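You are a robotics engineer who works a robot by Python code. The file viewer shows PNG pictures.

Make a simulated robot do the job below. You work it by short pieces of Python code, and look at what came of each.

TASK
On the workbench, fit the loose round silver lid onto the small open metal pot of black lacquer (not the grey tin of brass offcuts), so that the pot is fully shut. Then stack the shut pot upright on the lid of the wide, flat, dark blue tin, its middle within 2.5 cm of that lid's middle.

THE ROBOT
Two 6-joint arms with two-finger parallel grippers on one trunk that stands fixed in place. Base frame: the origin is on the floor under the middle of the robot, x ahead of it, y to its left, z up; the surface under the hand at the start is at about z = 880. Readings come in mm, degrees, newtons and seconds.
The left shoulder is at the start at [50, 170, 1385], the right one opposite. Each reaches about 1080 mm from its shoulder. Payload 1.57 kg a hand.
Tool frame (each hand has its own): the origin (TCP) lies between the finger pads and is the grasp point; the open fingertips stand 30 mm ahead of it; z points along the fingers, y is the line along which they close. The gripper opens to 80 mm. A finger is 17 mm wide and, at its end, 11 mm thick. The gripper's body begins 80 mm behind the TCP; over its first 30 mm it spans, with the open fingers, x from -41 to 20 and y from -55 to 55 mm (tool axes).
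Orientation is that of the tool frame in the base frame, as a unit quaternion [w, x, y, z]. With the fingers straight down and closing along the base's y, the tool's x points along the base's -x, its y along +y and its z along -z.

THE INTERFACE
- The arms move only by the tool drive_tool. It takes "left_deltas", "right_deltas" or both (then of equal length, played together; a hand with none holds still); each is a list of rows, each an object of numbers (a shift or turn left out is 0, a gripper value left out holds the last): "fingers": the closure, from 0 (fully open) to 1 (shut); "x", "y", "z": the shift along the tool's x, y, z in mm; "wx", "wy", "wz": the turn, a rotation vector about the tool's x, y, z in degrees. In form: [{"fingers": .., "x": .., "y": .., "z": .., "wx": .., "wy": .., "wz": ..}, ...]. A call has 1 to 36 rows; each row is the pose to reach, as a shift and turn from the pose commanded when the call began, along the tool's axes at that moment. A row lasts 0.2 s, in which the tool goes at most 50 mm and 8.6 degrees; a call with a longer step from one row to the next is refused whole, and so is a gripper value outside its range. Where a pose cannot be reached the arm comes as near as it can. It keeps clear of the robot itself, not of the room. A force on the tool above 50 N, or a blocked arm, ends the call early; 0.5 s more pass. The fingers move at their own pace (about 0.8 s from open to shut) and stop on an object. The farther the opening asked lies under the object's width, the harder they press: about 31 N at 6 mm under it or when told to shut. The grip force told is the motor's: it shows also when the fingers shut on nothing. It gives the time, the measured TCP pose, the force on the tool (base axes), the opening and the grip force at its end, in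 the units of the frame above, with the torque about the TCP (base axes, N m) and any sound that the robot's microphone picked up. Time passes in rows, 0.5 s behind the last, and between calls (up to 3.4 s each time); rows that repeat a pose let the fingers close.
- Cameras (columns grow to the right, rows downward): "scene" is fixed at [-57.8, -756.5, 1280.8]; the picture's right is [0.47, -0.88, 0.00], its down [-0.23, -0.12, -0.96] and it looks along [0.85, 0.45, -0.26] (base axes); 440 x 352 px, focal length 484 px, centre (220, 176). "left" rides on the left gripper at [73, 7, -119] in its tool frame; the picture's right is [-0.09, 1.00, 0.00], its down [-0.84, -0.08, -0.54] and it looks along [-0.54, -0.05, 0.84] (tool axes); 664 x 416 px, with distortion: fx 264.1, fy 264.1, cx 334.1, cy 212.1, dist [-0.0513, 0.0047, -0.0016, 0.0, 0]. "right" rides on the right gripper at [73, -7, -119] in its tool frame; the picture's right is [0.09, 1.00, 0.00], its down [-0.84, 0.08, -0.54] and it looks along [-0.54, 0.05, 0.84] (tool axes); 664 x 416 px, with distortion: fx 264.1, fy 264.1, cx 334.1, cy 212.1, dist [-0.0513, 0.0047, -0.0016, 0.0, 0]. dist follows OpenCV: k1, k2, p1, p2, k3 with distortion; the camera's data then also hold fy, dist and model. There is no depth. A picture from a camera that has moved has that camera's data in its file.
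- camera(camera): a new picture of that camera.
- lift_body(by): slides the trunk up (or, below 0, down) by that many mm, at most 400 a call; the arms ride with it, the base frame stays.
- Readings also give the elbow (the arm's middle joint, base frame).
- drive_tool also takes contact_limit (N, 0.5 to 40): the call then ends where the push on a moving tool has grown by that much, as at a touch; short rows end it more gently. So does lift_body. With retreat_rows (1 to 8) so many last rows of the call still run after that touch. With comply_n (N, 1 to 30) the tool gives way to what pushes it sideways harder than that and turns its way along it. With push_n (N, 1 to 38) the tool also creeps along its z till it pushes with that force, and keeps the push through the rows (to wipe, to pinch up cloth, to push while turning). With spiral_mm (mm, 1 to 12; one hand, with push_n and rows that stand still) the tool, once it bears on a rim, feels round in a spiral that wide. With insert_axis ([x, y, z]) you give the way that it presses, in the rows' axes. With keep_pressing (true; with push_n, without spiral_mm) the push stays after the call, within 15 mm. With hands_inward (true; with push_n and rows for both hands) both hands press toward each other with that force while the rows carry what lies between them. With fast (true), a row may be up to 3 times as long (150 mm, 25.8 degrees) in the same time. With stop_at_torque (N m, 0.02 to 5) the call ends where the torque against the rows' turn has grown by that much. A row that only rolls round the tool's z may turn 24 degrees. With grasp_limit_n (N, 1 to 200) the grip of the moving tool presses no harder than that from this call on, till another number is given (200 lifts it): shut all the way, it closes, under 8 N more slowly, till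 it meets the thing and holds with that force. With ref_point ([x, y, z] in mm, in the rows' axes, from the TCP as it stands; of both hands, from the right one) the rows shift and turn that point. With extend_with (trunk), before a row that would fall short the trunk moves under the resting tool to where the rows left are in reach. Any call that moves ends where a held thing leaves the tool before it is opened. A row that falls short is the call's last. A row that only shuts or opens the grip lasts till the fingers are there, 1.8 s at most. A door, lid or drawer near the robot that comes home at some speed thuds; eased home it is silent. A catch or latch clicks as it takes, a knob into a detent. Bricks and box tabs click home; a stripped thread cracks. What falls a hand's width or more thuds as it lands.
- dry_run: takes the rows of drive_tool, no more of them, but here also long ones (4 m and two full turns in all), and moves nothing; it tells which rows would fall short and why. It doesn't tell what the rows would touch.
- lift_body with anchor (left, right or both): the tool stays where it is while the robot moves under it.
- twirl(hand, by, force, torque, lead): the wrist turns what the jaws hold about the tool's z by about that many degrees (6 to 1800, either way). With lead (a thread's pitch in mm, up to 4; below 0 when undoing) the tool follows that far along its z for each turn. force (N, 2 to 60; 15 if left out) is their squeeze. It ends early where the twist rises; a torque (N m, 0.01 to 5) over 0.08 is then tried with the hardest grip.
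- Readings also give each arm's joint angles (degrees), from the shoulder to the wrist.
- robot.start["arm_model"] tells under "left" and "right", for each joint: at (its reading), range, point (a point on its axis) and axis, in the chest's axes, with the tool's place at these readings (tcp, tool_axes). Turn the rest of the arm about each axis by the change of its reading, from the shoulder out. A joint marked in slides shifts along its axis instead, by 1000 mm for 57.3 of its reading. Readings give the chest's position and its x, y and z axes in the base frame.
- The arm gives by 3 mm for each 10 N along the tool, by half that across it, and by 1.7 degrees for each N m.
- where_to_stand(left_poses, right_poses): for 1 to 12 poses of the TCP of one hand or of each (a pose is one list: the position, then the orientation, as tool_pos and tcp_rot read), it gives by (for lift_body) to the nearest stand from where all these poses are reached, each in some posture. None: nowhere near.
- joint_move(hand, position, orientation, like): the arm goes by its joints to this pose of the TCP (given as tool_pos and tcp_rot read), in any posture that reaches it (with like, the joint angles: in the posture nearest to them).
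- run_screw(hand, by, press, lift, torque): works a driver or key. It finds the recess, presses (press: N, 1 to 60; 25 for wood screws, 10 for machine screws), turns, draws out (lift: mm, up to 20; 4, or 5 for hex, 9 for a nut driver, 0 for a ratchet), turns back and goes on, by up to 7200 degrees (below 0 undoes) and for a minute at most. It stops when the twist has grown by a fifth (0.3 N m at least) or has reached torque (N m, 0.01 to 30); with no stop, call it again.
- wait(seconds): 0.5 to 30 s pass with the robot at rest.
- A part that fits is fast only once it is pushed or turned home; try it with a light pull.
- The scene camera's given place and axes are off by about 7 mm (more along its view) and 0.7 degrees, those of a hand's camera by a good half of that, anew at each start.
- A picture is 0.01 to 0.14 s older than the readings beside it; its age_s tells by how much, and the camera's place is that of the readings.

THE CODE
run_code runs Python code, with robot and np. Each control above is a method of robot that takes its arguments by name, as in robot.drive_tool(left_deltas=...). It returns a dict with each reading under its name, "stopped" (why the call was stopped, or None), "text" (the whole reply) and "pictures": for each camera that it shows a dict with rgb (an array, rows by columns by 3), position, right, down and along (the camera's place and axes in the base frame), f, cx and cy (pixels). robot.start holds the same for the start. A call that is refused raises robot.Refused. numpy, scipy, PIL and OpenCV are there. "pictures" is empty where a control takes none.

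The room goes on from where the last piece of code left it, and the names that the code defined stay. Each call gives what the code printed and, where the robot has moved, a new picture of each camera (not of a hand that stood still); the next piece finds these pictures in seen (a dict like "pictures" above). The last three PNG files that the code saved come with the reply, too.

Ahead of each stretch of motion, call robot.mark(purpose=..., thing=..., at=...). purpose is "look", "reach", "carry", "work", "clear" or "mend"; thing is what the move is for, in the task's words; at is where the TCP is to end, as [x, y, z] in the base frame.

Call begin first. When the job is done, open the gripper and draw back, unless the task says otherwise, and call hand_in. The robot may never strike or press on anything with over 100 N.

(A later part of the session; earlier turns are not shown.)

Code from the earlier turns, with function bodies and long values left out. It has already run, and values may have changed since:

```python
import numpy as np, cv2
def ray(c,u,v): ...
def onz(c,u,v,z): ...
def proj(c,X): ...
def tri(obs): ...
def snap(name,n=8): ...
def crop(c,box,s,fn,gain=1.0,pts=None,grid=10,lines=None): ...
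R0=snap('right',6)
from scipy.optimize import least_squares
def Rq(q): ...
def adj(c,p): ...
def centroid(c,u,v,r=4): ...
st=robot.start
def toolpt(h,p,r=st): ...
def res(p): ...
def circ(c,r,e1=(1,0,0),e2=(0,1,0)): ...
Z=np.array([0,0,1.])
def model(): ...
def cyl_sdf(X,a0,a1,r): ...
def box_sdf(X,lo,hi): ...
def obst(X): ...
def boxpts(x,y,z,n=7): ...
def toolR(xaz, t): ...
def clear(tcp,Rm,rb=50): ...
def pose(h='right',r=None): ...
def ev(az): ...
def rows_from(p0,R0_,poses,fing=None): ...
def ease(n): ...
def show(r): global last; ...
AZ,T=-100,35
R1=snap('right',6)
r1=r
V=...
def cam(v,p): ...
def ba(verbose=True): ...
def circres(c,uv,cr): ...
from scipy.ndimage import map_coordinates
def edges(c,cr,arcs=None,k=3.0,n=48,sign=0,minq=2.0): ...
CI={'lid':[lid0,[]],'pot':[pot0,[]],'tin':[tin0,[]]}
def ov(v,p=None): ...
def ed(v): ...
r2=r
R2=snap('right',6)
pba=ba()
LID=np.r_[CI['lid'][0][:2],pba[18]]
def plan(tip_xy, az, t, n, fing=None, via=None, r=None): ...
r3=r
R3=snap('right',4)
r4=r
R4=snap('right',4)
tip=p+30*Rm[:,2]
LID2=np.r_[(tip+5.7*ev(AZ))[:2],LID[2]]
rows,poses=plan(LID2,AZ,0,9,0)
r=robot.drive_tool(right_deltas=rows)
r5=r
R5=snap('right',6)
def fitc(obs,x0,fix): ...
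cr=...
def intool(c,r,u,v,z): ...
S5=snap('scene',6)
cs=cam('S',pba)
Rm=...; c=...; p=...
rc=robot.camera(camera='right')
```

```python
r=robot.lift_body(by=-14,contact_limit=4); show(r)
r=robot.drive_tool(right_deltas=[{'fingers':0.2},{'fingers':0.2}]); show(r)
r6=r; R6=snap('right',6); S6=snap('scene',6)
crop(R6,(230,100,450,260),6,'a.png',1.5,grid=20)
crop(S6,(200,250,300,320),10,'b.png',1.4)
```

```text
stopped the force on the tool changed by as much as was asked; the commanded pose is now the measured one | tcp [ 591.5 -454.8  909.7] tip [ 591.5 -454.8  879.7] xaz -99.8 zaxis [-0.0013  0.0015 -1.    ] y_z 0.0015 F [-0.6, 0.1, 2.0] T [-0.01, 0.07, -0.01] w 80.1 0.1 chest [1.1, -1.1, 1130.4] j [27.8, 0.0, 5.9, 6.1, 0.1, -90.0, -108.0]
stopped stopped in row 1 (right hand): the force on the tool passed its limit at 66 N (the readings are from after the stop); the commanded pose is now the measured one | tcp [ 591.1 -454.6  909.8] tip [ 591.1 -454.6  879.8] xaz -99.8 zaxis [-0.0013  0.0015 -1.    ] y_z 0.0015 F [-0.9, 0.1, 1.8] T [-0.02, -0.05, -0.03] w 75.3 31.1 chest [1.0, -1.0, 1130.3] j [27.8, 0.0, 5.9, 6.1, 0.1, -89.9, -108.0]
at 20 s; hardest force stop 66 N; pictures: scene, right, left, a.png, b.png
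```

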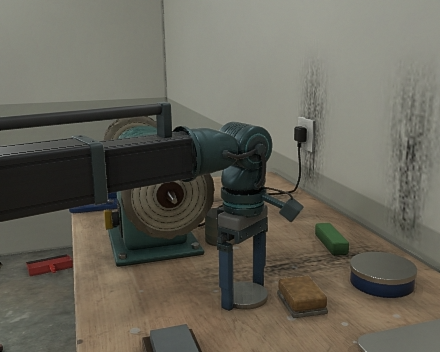

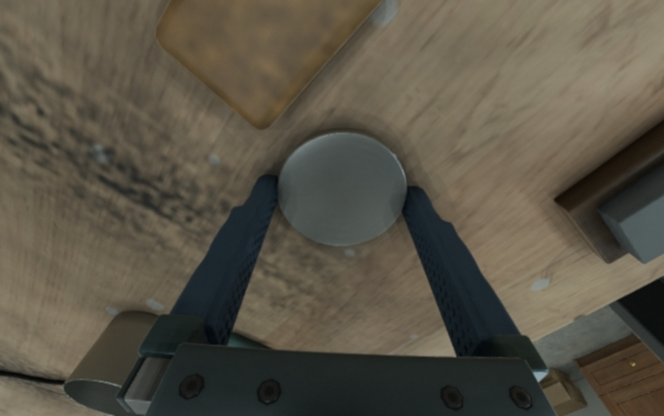

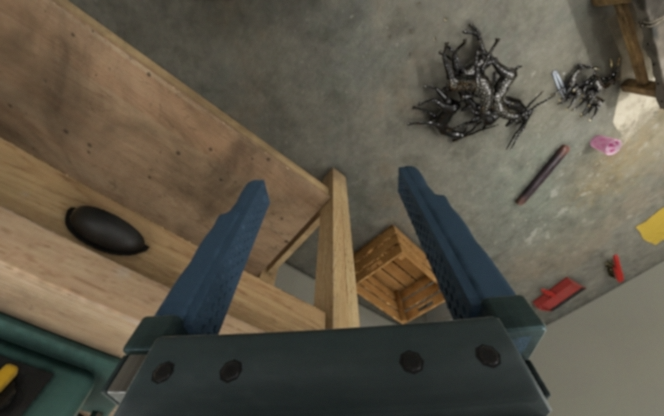

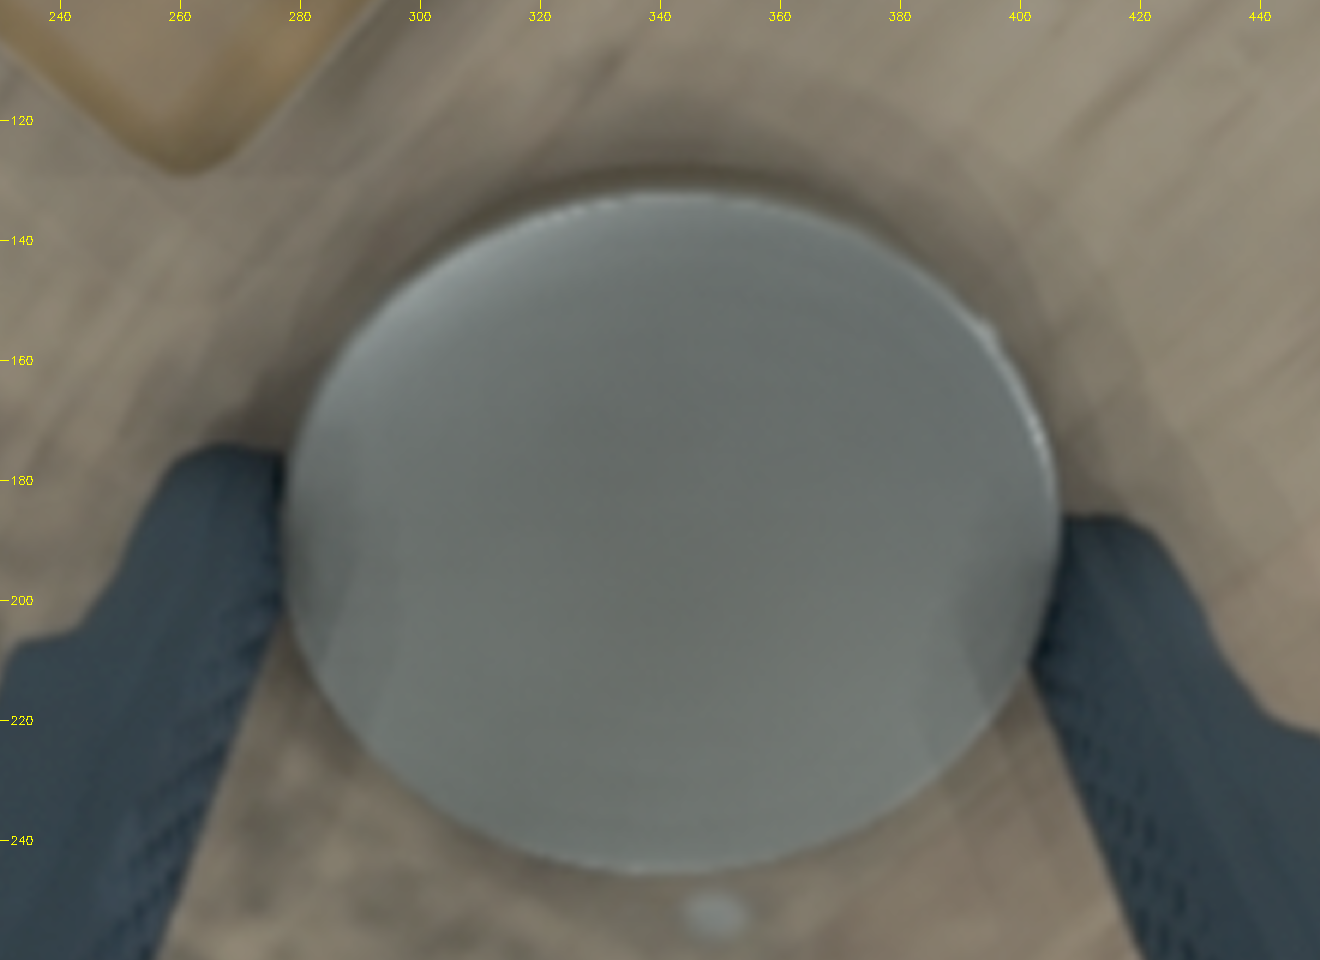

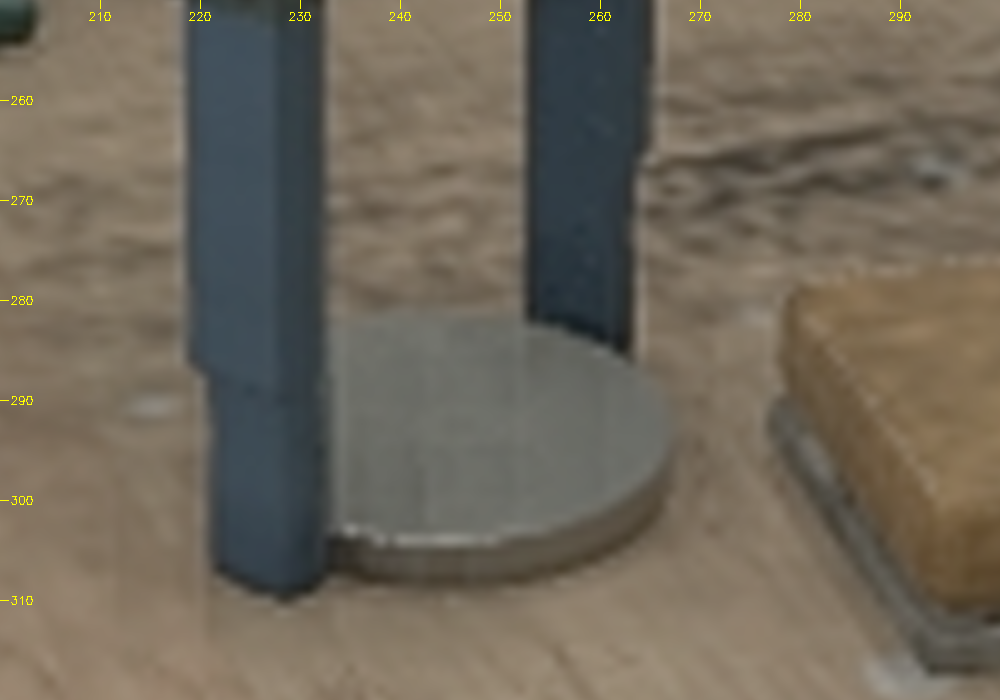

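```python
POT=np.r_[CI['pot'][0][:3]]; AZ2=-50
stop=POT+85*ev(AZ2)
robot.mark(purpose='carry',thing='loose round silver lid',at=[787,-312,962])
p,Rm=pose(); print('up',min(min(v[1] for v in clear(p+Z*dz,Rm,38).values()) for dz in range(0,90,5)))
r=robot.lift_body(by=78); show(r)
stop=POT+85*ev(-95)
rows,poses=plan(stop,AZ2,0,12,via=(710,-465))
cl=[min(v[1] for v in clear(*q,38).values()) for q in poses]; print(cl)
d=robot.dry_run(right_deltas=rows); print(d['text'])
if min(cl)>15 and 'every row' in d['text'] and r['right_grip_width']>73:
    r=robot.drive_tool(right_deltas=rows); show(r)
r7=r; R7=snap('right',8); S7=snap('scene',8); V['R7']=(R7,'r',pose('right',r7)[1])
crop(R7,(200,90,560,330),4,'a.png',1.5,grid=20,pts=ov('R7'))
crop(S7,(180,100,330,260),7,'b.png',1.4)
```

```text
up 24
stopped None | tcp [ 590.4 -454.8  988.2] tip [ 590.4 -454.8  958.2] xaz -99.8 zaxis [-0.0013  0.0015 -1.    ] y_z 0.0015 F [0.0, 0.5, 0.1] T [0.02, 0.02, -0.03] w 80.0 0.1 chest [2.3, -1.0, 1208.1] j [27.8, 0.0, 5.9, 6.1, 0.1, -90.0, -108.0]
[25, 24, 23, 24, 27, 38, 50, 49, 47, 47, 47, 47]
every row is in reach
stopped None | tcp [ 779.7 -397.4  988.3] tip [ 779.8 -397.4  958.3] xaz -50.2 zaxis [ 1.8e-03 -8.0e-04 -1.0e+00] y_z -0.0008 F [-0.5, -0.4, -0.2] T [0.02, 0.02, 0.0] w 80.0 0.1 chest [2.5, -0.9, 1208.2] j [17.2, 0.0, 10.3, 10.5, 0.1, -89.8, -147.0]
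at 25 s; pictures: scene, right, left, a.png, b.png
```

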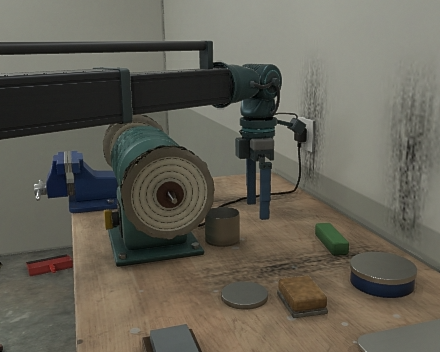

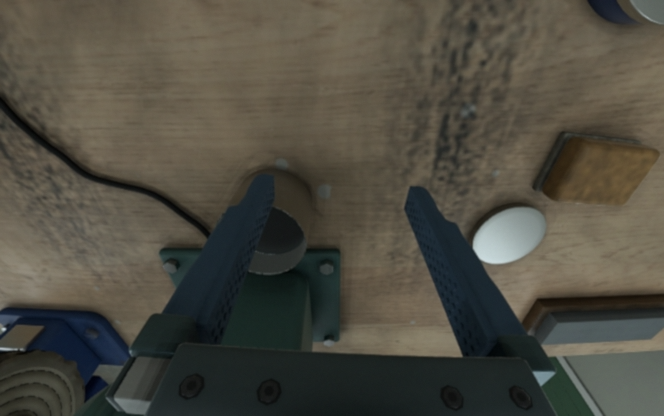

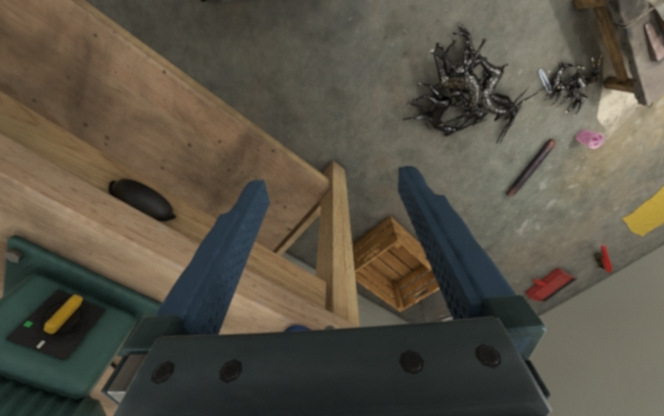

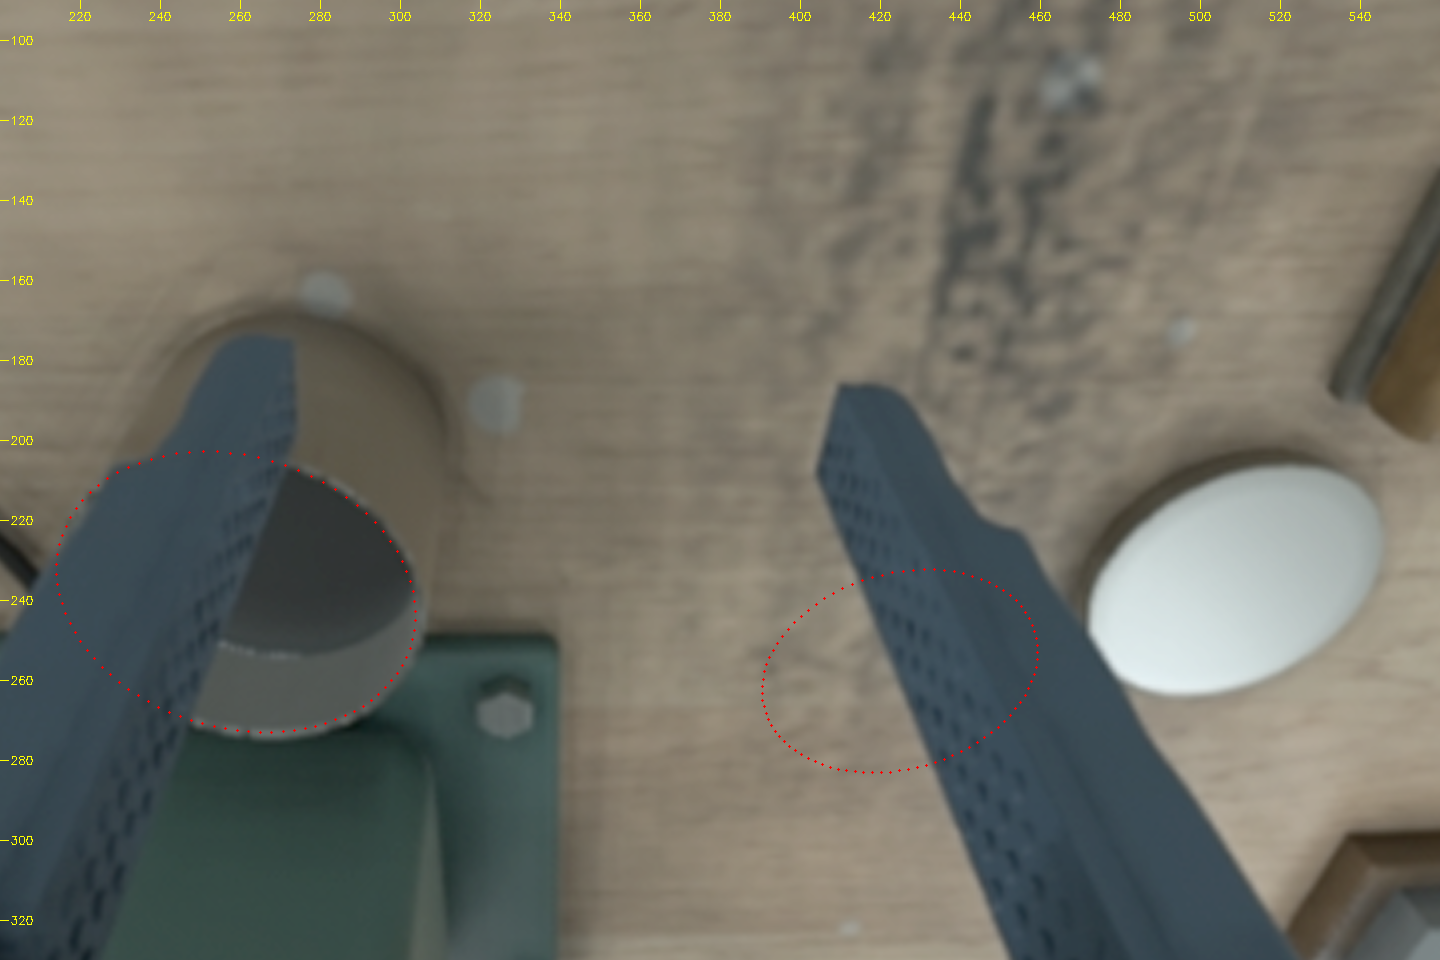

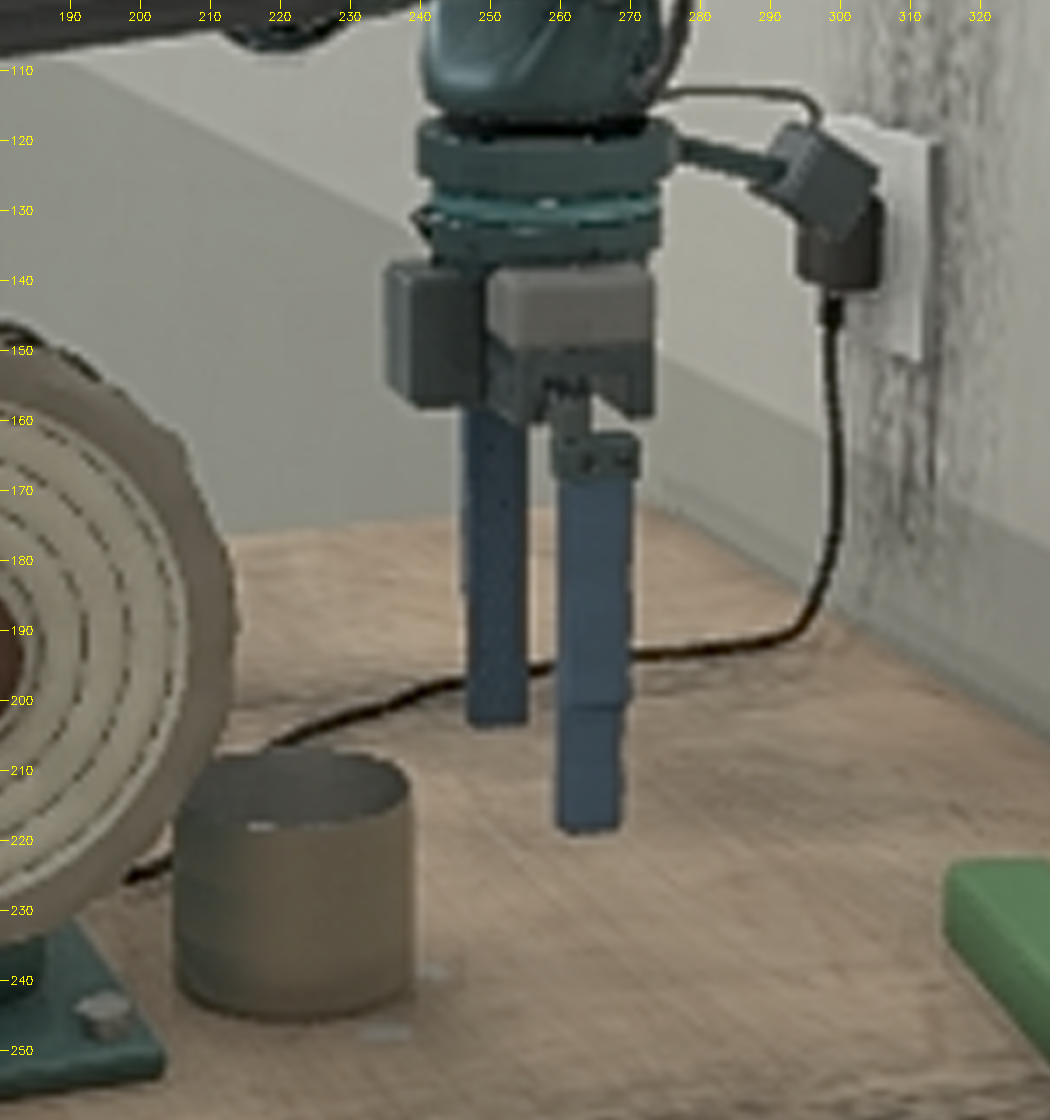

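```python
c=cam('R7',pba); cr=[589,-456,888.8,37.6]
for it in range(2):
    e=edges(c,cr,None,4 if it==0 else 2.5,sign=-1); cr,sd=fitc([(c,e)],cr,[2,3])
cs=cam('S',pba); cs['rgb']=S7['rgb']; e2=edges(cs,cr,[(-60,115)],2.5,sign='chroma'); cr2,sd2=fitc([(cs,e2)],cr,[2,3]); print(cr,sd,cr2,sd2)
robot.mark(purpose='mend',thing='loose round silver lid',at=[590,-456,912])
rows,poses=plan((590.2,-455.8),AZ,0,11,0,via=(710,-465))
cl=[min(v[1] for v in clear(*q,38).values()) for q in poses]; print(cl)
r=robot.drive_tool(right_deltas=rows); show(r)
r8=r; R8=snap('right',6)
# fixed hand-eye (mean of the readings + fitted mounting), for measuring in the tool frame
obsC=[(R0,st),(R1,r1),(R2,r2),(R3,r3),(R4,r4),(R5,r5),(R6,r6),(R7,r7),(R8,r8)]
def handeye():
    TC=dict(R8)
    for k in ('position','right','down','along'):
        TC[k]=np.mean([pose('right',rd)[1].T@(c[k]-(pose('right',rd)[0] if k=='position' else 0)) for c,rd in obsC],0)
    return adj(TC,pba[6:12])
TC=handeye(); print(TC['position'])
def tcam(c):
    t=dict(TC); t['rgb']=c['rgb']; return t
def back(u,v,z):
    d=ray(TC,u,v); return TC['position']+d*(z-TC['position'][2])/d[2]
print([np.round(back(*uv,29.5),1) for uv in ((273.3,174.7),(274.3,198),(409,186),(404,208))])
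for nm,c,z in (('R5',R5,35),('R6',R6,21),('R8',R8,99)):
    c=tcam(c); cr=[1,0,z,37.65]
    for it in range(2):
        e=edges(c,cr,None,4 if it==0 else 2.5,sign='chroma'); cr,sd=fitc([(c,e)],cr,[3])
    print(nm,np.round(cr,2),round(sd,2),len(e))
crop(R8,(230,40,450,220),6,'a.png',1.5,grid=20,pts=proj(c,circ(cr[:3],cr[3])))
```

```text
[ 589.09713695 -456.51977461  888.8          37.6       ] 0.2694880190747092 [ 588.59642623 -456.45612643  888.8          37.6       ] 0.1447602706159081
[47, 47, 47, 50, 45, 31, 25, 24, 24, 26, 27]
stopped None | tcp [ 590.5 -456.6  988.6] tip [ 590.6 -456.5  958.6] xaz -99.7 zaxis [ 0.0046  0.0039 -1.    ] y_z -0.0039 F [-0.2, -0.4, -0.4] T [0.02, 0.02, 0.0] w 80.0 0.0 chest [2.2, -1.1, 1208.2] j [28.1, 0.0, 5.9, 6.1, 0.3, -89.9, -108.3]
[  77.39943639   -9.83532639 -114.15226963]
[array([  8.4, -40.9,  29.5]), array([ -7.7, -40.9,  29.5]), array([ 7.6, 41.4, 29.5]), array([-8.2, 41.9, 29.5])]
R5 [ 1.82  0.65 34.19 37.65] 0.28 48
R6 [ 2.03  0.34 20.75 37.65] 0.41 41
R8 [1.000e+00 5.000e-02 9.846e+01 3.765e+01] 0.27 48
at 27 s; pictures: scene, right, a.png
```

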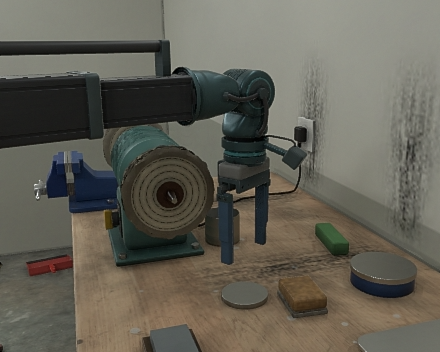

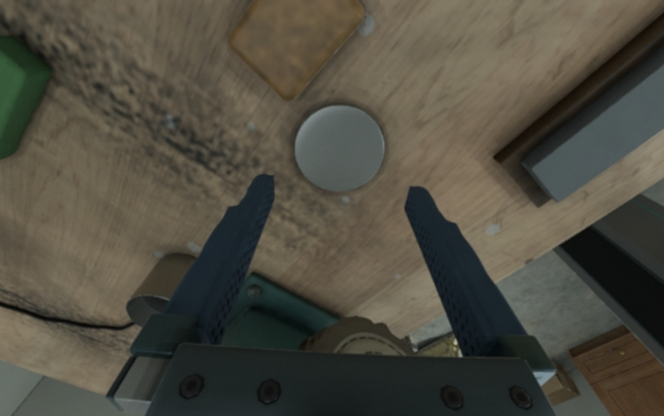

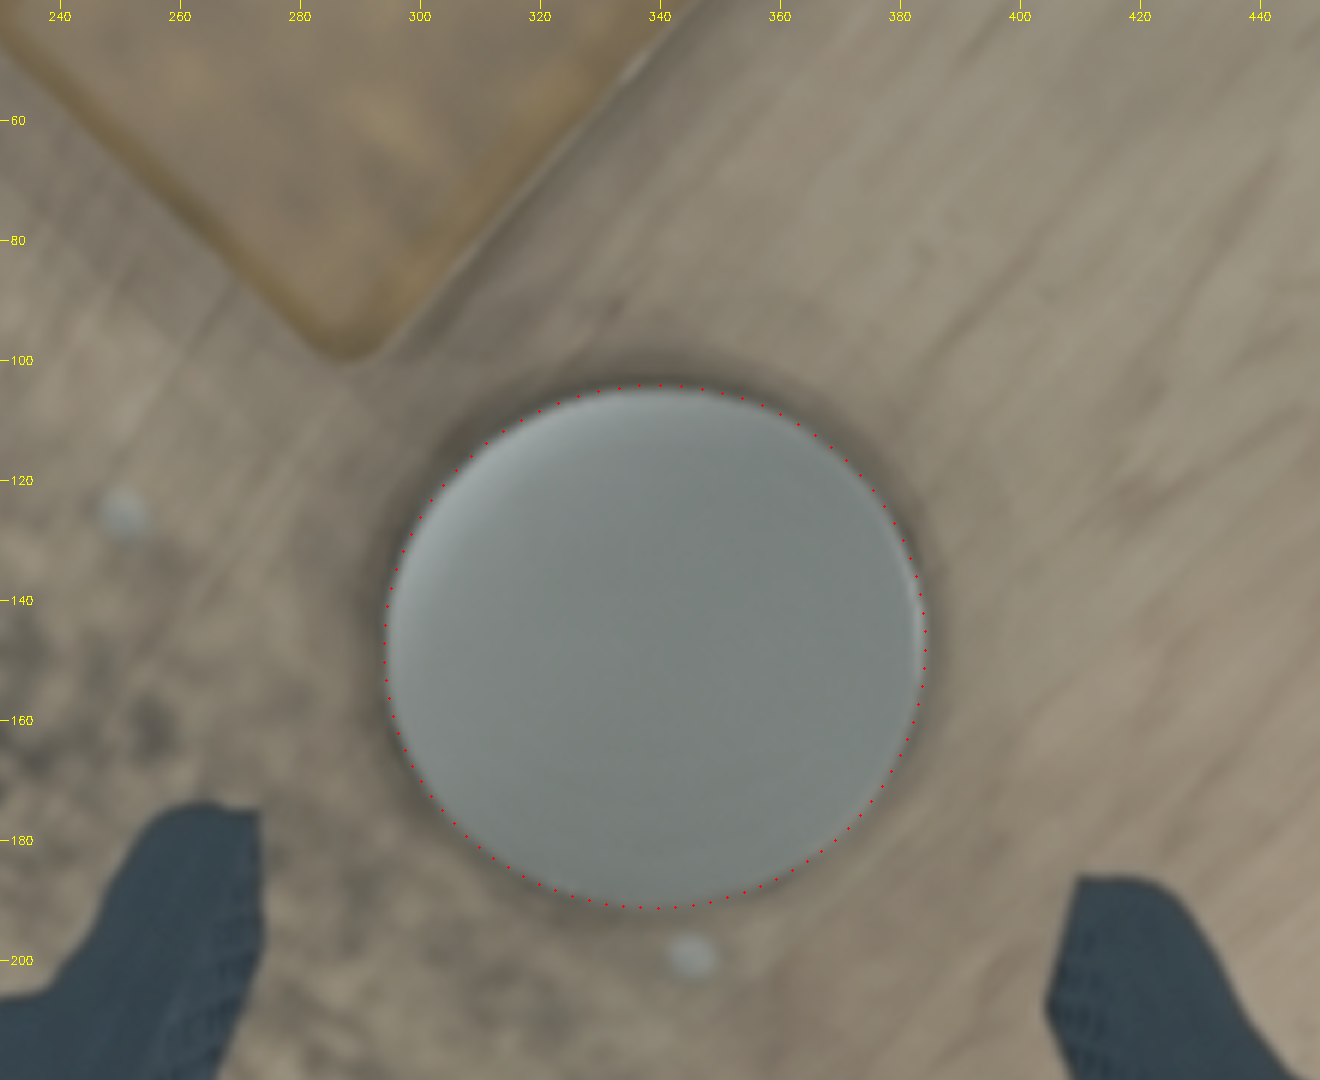

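```python
r=robot.lift_body(by=-75.7,contact_limit=5); show(r)
r=robot.drive_tool(right_deltas=[{'fingers':0.2}]*4); show(r)
r9=r; R9=snap('right',6)
c=tcam(R9); cr=[1,0,22.5,37.65]
for it in range(2):
    e=edges(c,cr,[(-65,65),(115,245)],4 if it==0 else 2.5,sign='chroma'); cr,sd=fitc([(c,e)],cr,[3])
print(np.round(cr,2),sd); LIDT=cr
crop(R9,(230,100,450,260),6,'a.png',1.5,grid=20,pts=proj(c,circ(cr[:3],cr[3])))
```

```text
stopped None | tcp [ 590.5 -454.2  913.4] tip [ 590.6 -454.1  883.4] xaz -99.7 zaxis [ 0.0018  0.0041 -1.    ] y_z -0.001 F [0.3, -0.1, -0.5] T [-0.02, 0.01, -0.01] w 80.0 0.1 chest [1.5, -0.9, 1134.5] j [28.0, 0.0, 5.9, 6.1, 0.3, -89.9, -108.3]
stopped None | tcp [ 590.1 -454.2  913.4] tip [ 590.2 -454.1  883.4] xaz -99.7 zaxis [ 0.0018  0.0041 -1.    ] y_z -0.001 F [-0.2, -0.5, -0.1] T [0.0, -0.02, 0.03] w 75.3 31.4 chest [1.5, -0.9, 1134.5] j [28.0, 0.0, 5.9, 6.1, 0.3, -90.0, -108.3]
[ 0.52  0.53 24.26 37.65] 0.41495815288803967
at 34 s; pictures: scene, right, left, a.png
```

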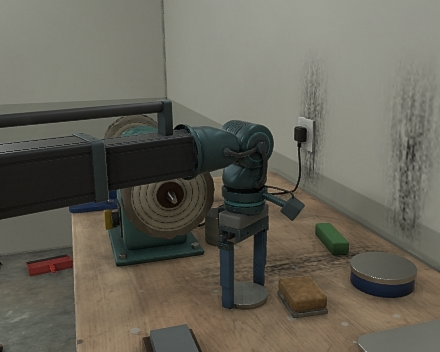

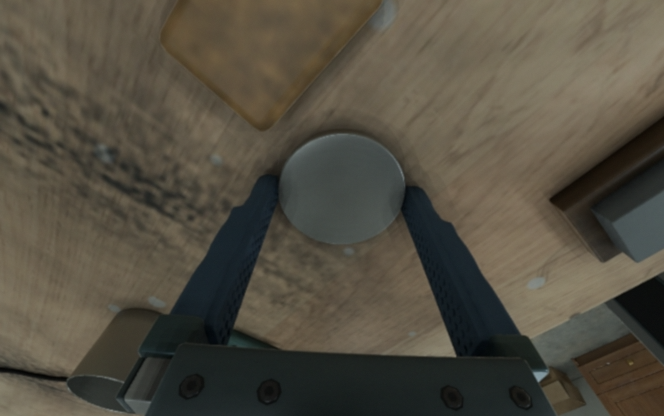

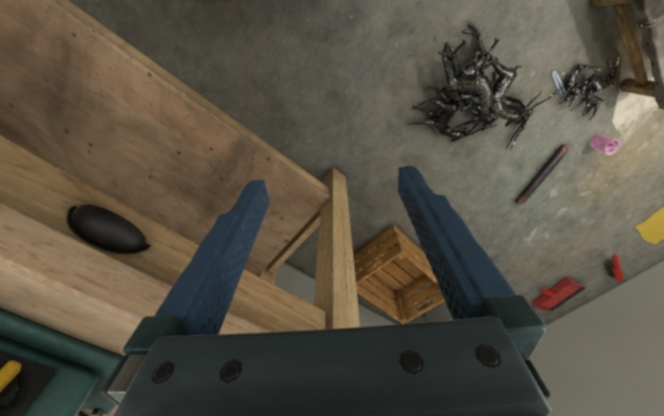

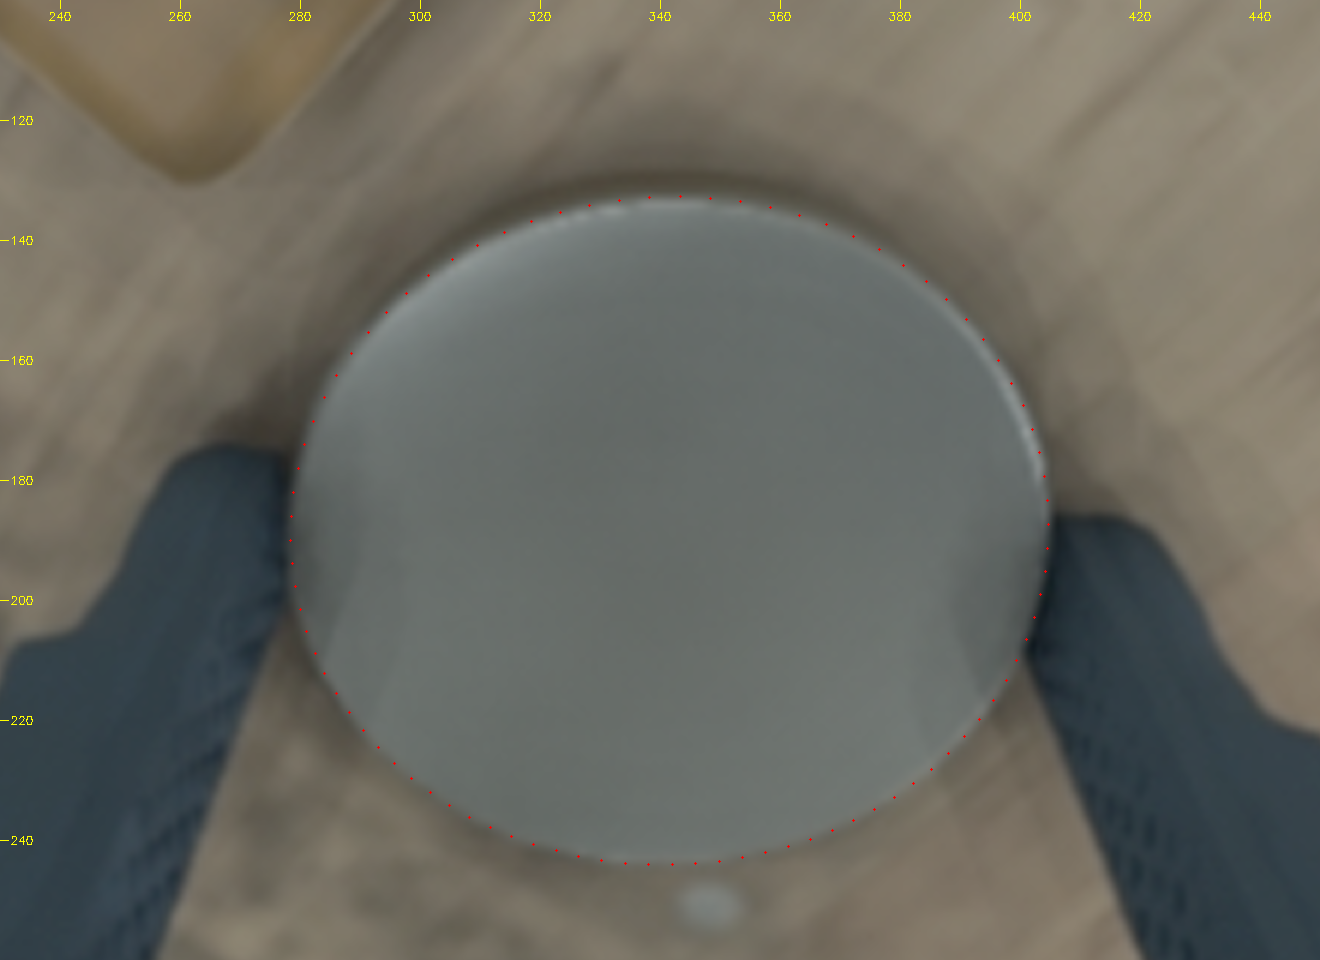

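```python
crop(R7,(230,150,350,290),9,'a.png',1.6,grid=10)
crop(S7,(195,198,255,256),16,'b.png',1.6,grid=10)
def wcam(c,rd):
    # camera placed by the tool reading and the fixed hand-eye
    p,Rm=pose('right',rd); t=dict(TC); t['rgb']=c['rgb']; t['position']=p+Rm@TC['position']
    for k in ('right','down','along'): t[k]=Rm@TC[k]
    return t
for nm,c in (('camread',cam('R7',pba)),('toolread',wcam(R7,r7))):
    print(nm,[np.round(onz(c,*centroid(R7,u,v,5),879.6),1) for u,v in ((323.5,191),(495.5,172.5))],np.round(onz(c,326,268.5,899.7),1))
```

```text
camread [array([ 759. , -358.8,  879.6]), array([ 660.3, -482.9,  879.6])] [ 702.2 -298.4  899.7]
toolread [array([ 758.5, -360.3,  879.6]), array([ 659.9, -484.2,  879.6])] [ 701.9 -300.1  899.7]
at 34 s; pictures: a.png, b.png
```

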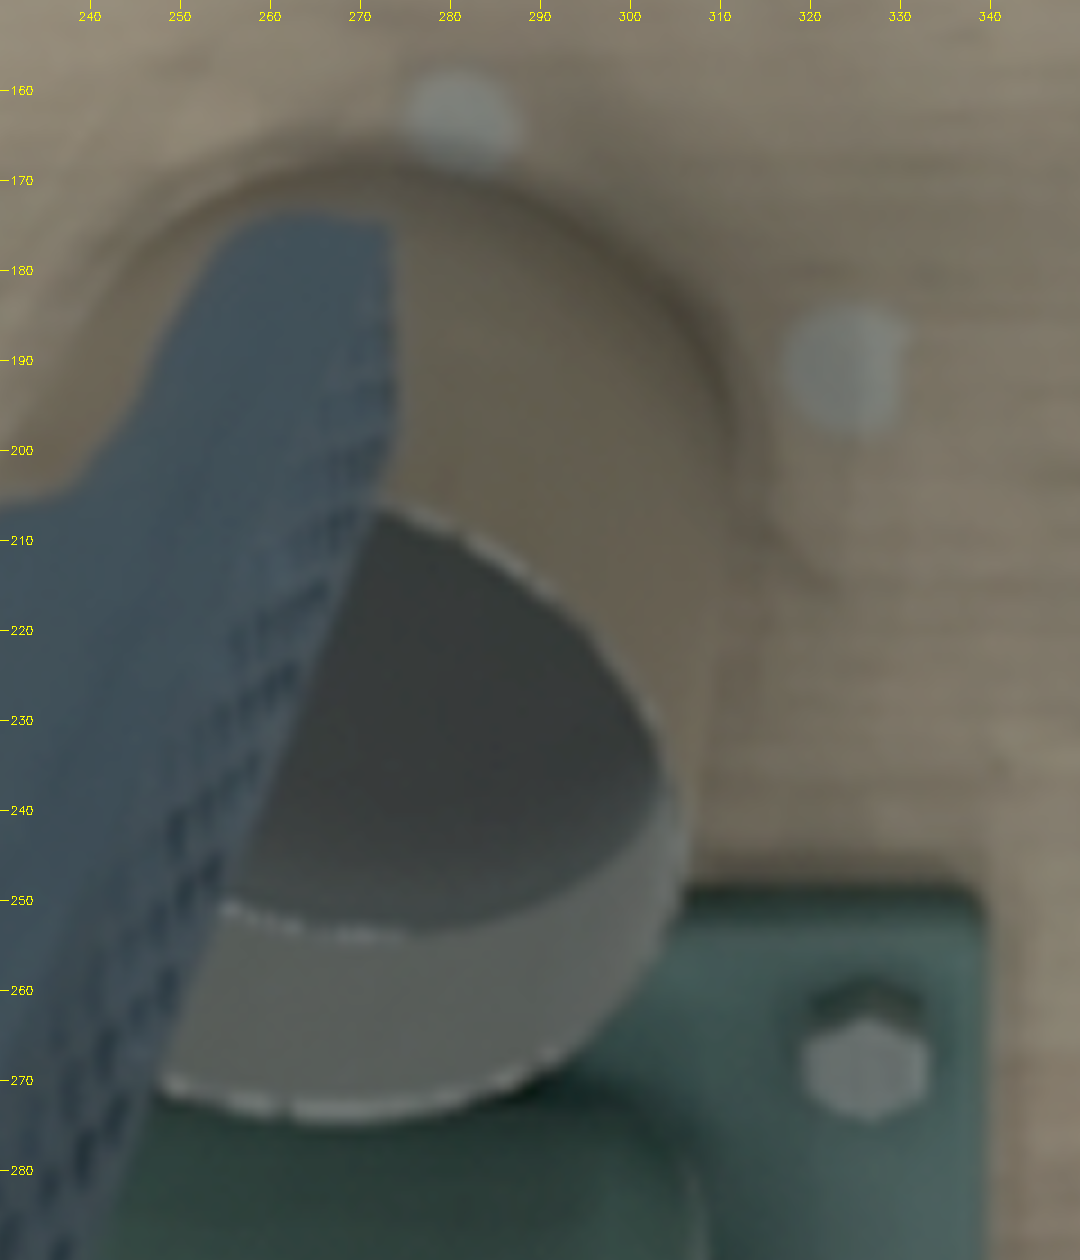

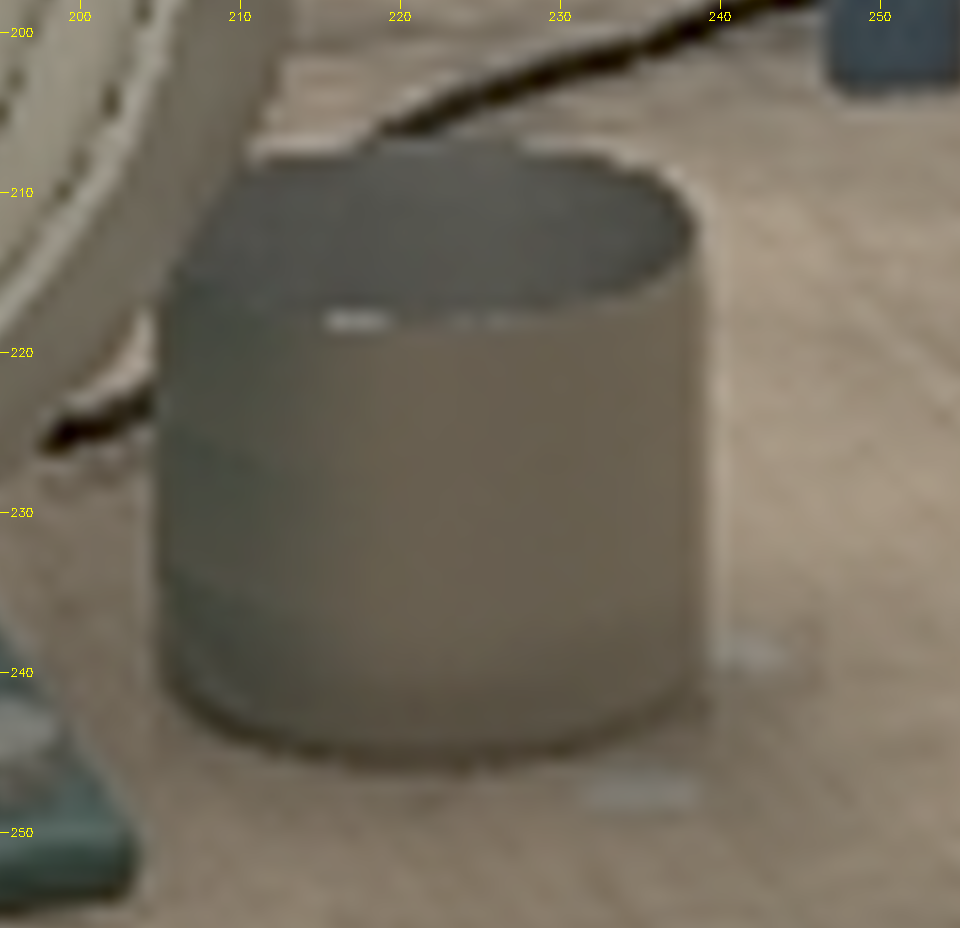

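```python
rim7=np.array([(273,206.7),(278,208.2),(283,210.6),(287,213.2),(291,216.2),(295,220),(299,225),(302,230),(304.2,236),(305.3,243),(291,267.5),(286,270.2),(280,272),(273,273.1),(266,273.3),(258,272.6),(250,270.7)])
def ridge(c,cr,arcs,k=2.5,n=72):
    x,y,z,rad=cr; out=[]; g=c['rgb'].astype(float)[...,2]
    for an in np.linspace(0,360,n,endpoint=False):
        if not any(((an-a0)%360)<=((a1-a0)%360) for a0,a1 in arcs): continue
        q=proj(c,np.array([[x,y,z]])+rad*np.stack([ev(an-1),ev(an),ev(an+1)])); t=q[2]-q[0]; t/=np.linalg.norm(t); nr=np.array([t[1],-t[0]])
        s=np.arange(-k-1.5,k+1.51,0.1); pr=np.mean([map_coordinates(g,(q[1]+np.outer(s,nr)+o*t)[:,::-1].T,order=3) for o in (-1,0,1)],0)
        m=pr[15:-15]-0.5*(pr[:-30]+pr[30:]); j=m.argmax()
        if 0<j<len(m)-1 and m[j]>3: out.append(q[1]+nr*s[15+j])
    return np.array(out)
c7=cam('R7',pba); c1=cam('R1',pba); cs=cam('S',pba)
e7=ridge(c7,[786,-312.5,939.5,35.7],[(100,290)]); e1=ridge(c1,[786.5,-312.5,939.5,35.7],[(170,290)])
print(len(e7),len(e1))
def sil(c,X,rad):
    d=X-c['position']; d[2]=0; d/=np.linalg.norm(d); n=np.array([d[1],-d[0],0]); return proj(c,np.array([X-rad*n,X+rad*n]))
def edge1d(img,v0,v1,u0,u1):
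    pr=img[v0:v1].astype(float).mean(0).mean(1); g=np.abs(np.diff(pr))[u0:u1]; g=np.clip(g-0.25*g.max(),0,None); return (g@(np.arange(u0,u1)+0.5))/g.sum()
uL=edge1d(S7['rgb'],226,234,202,208); uR=edge1d(S7['rgb'],218,234,236,242); print(uL,uR)
for nm,cc in (('camread',c7),('toolread',wcam(R7,r7))):
    print(nm,fitc([(cc,e7)],[786,-312.5,939.5,35.7],[2,3]),fitc([(cc,e7)],[786,-312.5,939.5,35.7],[3]),fitc([(cc,rim7)],[786,-312.5,939.5,35.7],[2]))
print('R1',fitc([(c1,np.vstack([e1,CI['pot'][1][1][1]]))],[786,-312.5,939.5,35.7],[2]))
for X in ([787,-312.3,905],[786,-313,905],[785.5,-312,905]): print(X,sil(cs,np.array(X,float),36.2)[:,0])
crop(R7,(230,190,320,290),11,'a.png',1.6,grid=10,pts=e7)
```

```text
37 23
204.5 239.2053619302949
camread (array([ 786.28049748, -313.34084561,  939.5       ,   35.7       ]), np.float64(0.5529825895514049)) (array([ 787.82299621, -315.23040968,  942.24290057,   35.7       ]), np.float64(0.4809508420796369)) (array([ 786.25695592, -312.79468769,  939.5       ,   35.92529385]), np.float64(0.1549204358041723))
toolread (array([ 785.94421089, -314.84141431,  939.5       ,   35.7       ]), np.float64(0.514857417729802)) (array([ 787.02452506, -316.15192487,  941.39485884,   35.7       ]), np.float64(0.4756580781623614)) (array([ 785.72512882, -314.43124018,  939.5       ,   35.73932488]), np.float64(0.15300323206369368))
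R1 (array([ 786.2914976 , -312.9751297 ,  939.5       ,   36.18287253]), np.float64(0.5611429611167087))
[787, -312.3, 905] [204.01173928 238.64327169]
[786, -313, 905] [204.06921393 238.74080941]
[785.5, -312, 905] [203.53364475 238.20424951]
at 34 s; pictures: a.png
```

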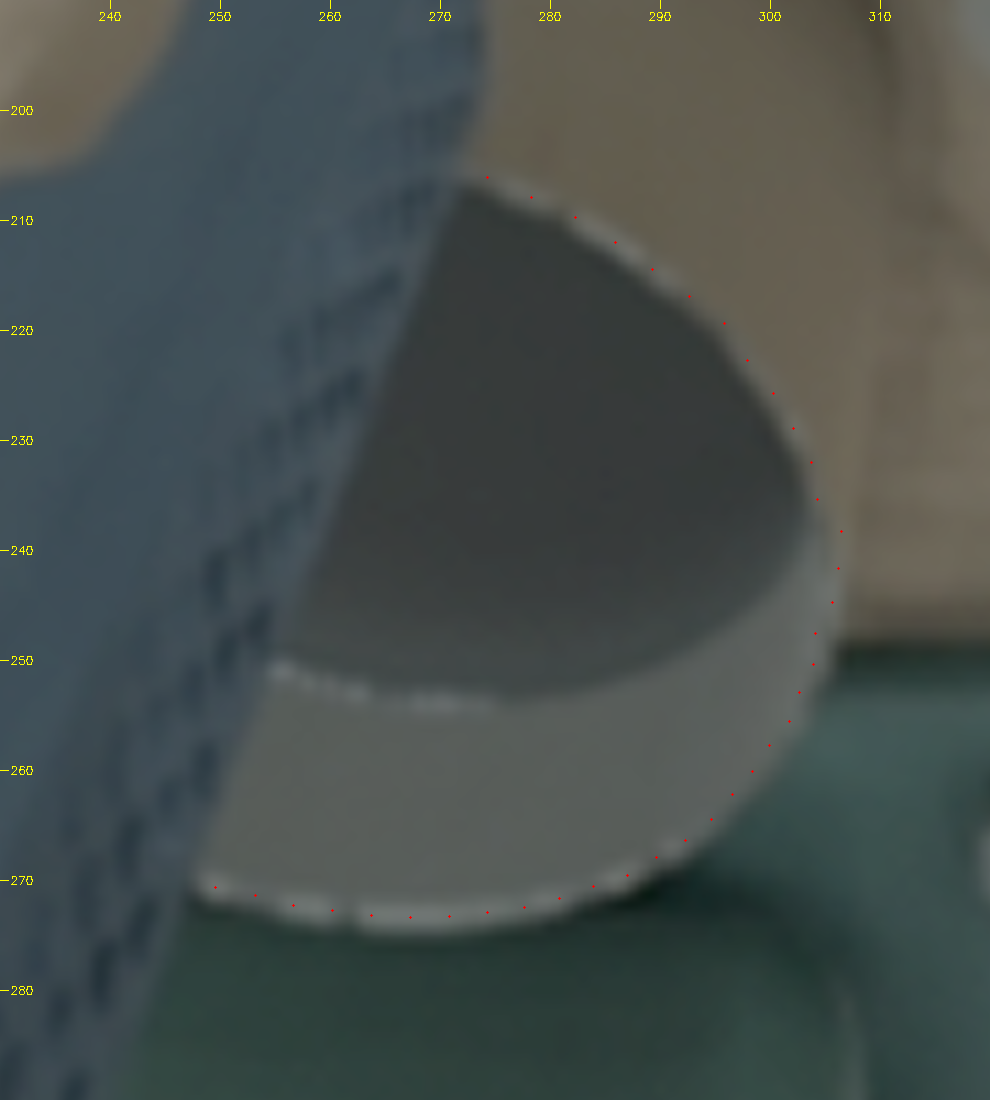

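```python
POT=np.array([786.4,-313.5,939.7])
robot.mark(purpose='carry',thing='loose round silver lid',at=[786,-313,965])
r=robot.lift_body(by=74); show(r)
held=lambda r: 73<r['right_grip_width']<77 and r['right_gripper_force']>20
tgt=POT-toolR(AZ2,0)@np.r_[LIDT[:2],0]
rows,poses=plan(tgt,AZ2,0,15,via=(765,-470))
cl=[min(v[1] for v in clear(*q,40).values()) for q in poses]; print(cl,tgt)
d=robot.dry_run(right_deltas=rows); print(d['text'])
if min(cl)>15 and 'every row' in d['text'] and held(r):
    r=robot.drive_tool(right_deltas=rows); show(r)
r10=r; R10=snap('right',10); S10=snap('scene',12)
c=tcam(R10); cr=LIDT.copy()
for it in range(2):
    e=edges(c,cr,[(-65,65),(115,245)],3,sign=0); cr,sd=fitc([(c,e)],cr,[3])
print(np.round(cr,2),sd)
crop(R10,(240,80,440,260),6,'a.png',1.6,grid=20)
crop(S10,(195,180,255,256),14,'b.png',1.6)
```

```text
stopped None | tcp [ 590.4 -454.6  986.2] tip [ 590.4 -454.4  956.2] xaz -99.7 zaxis [ 5.0e-04  5.6e-03 -1.0e+00] y_z 0.0005 F [0.5, -0.1, 0.3] T [0.01, 0.01, 0.0] w 75.3 30.7 chest [1.7, -0.6, 1207.3] j [28.0, 0.0, 5.9, 6.1, 0.3, -90.0, -108.3]
[25, 24, 23, 22, 22, 32, 41, 44, 43, 43, 43, 40, 33, 29, 27] [ 786.47391419 -312.75831555  939.7       ]
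every row is in reach
stopped None | tcp [ 788.2 -315.5  986.2] tip [ 788.3 -315.6  956.2] xaz -50.3 zaxis [ 0.0036 -0.0017 -1.    ] y_z -0.0017 F [0.2, 0.2, 0.0] T [-0.01, 0.02, 0.03] w 75.3 31.4 chest [2.0, -0.2, 1207.3] j [11.1, 0.0, 9.9, 10.1, -0.1, -89.7, -140.8]
[ 0.16  0.46 24.83 37.65] 0.46173817109276344
at 39 s; pictures: scene, right, left, a.png, b.png
```

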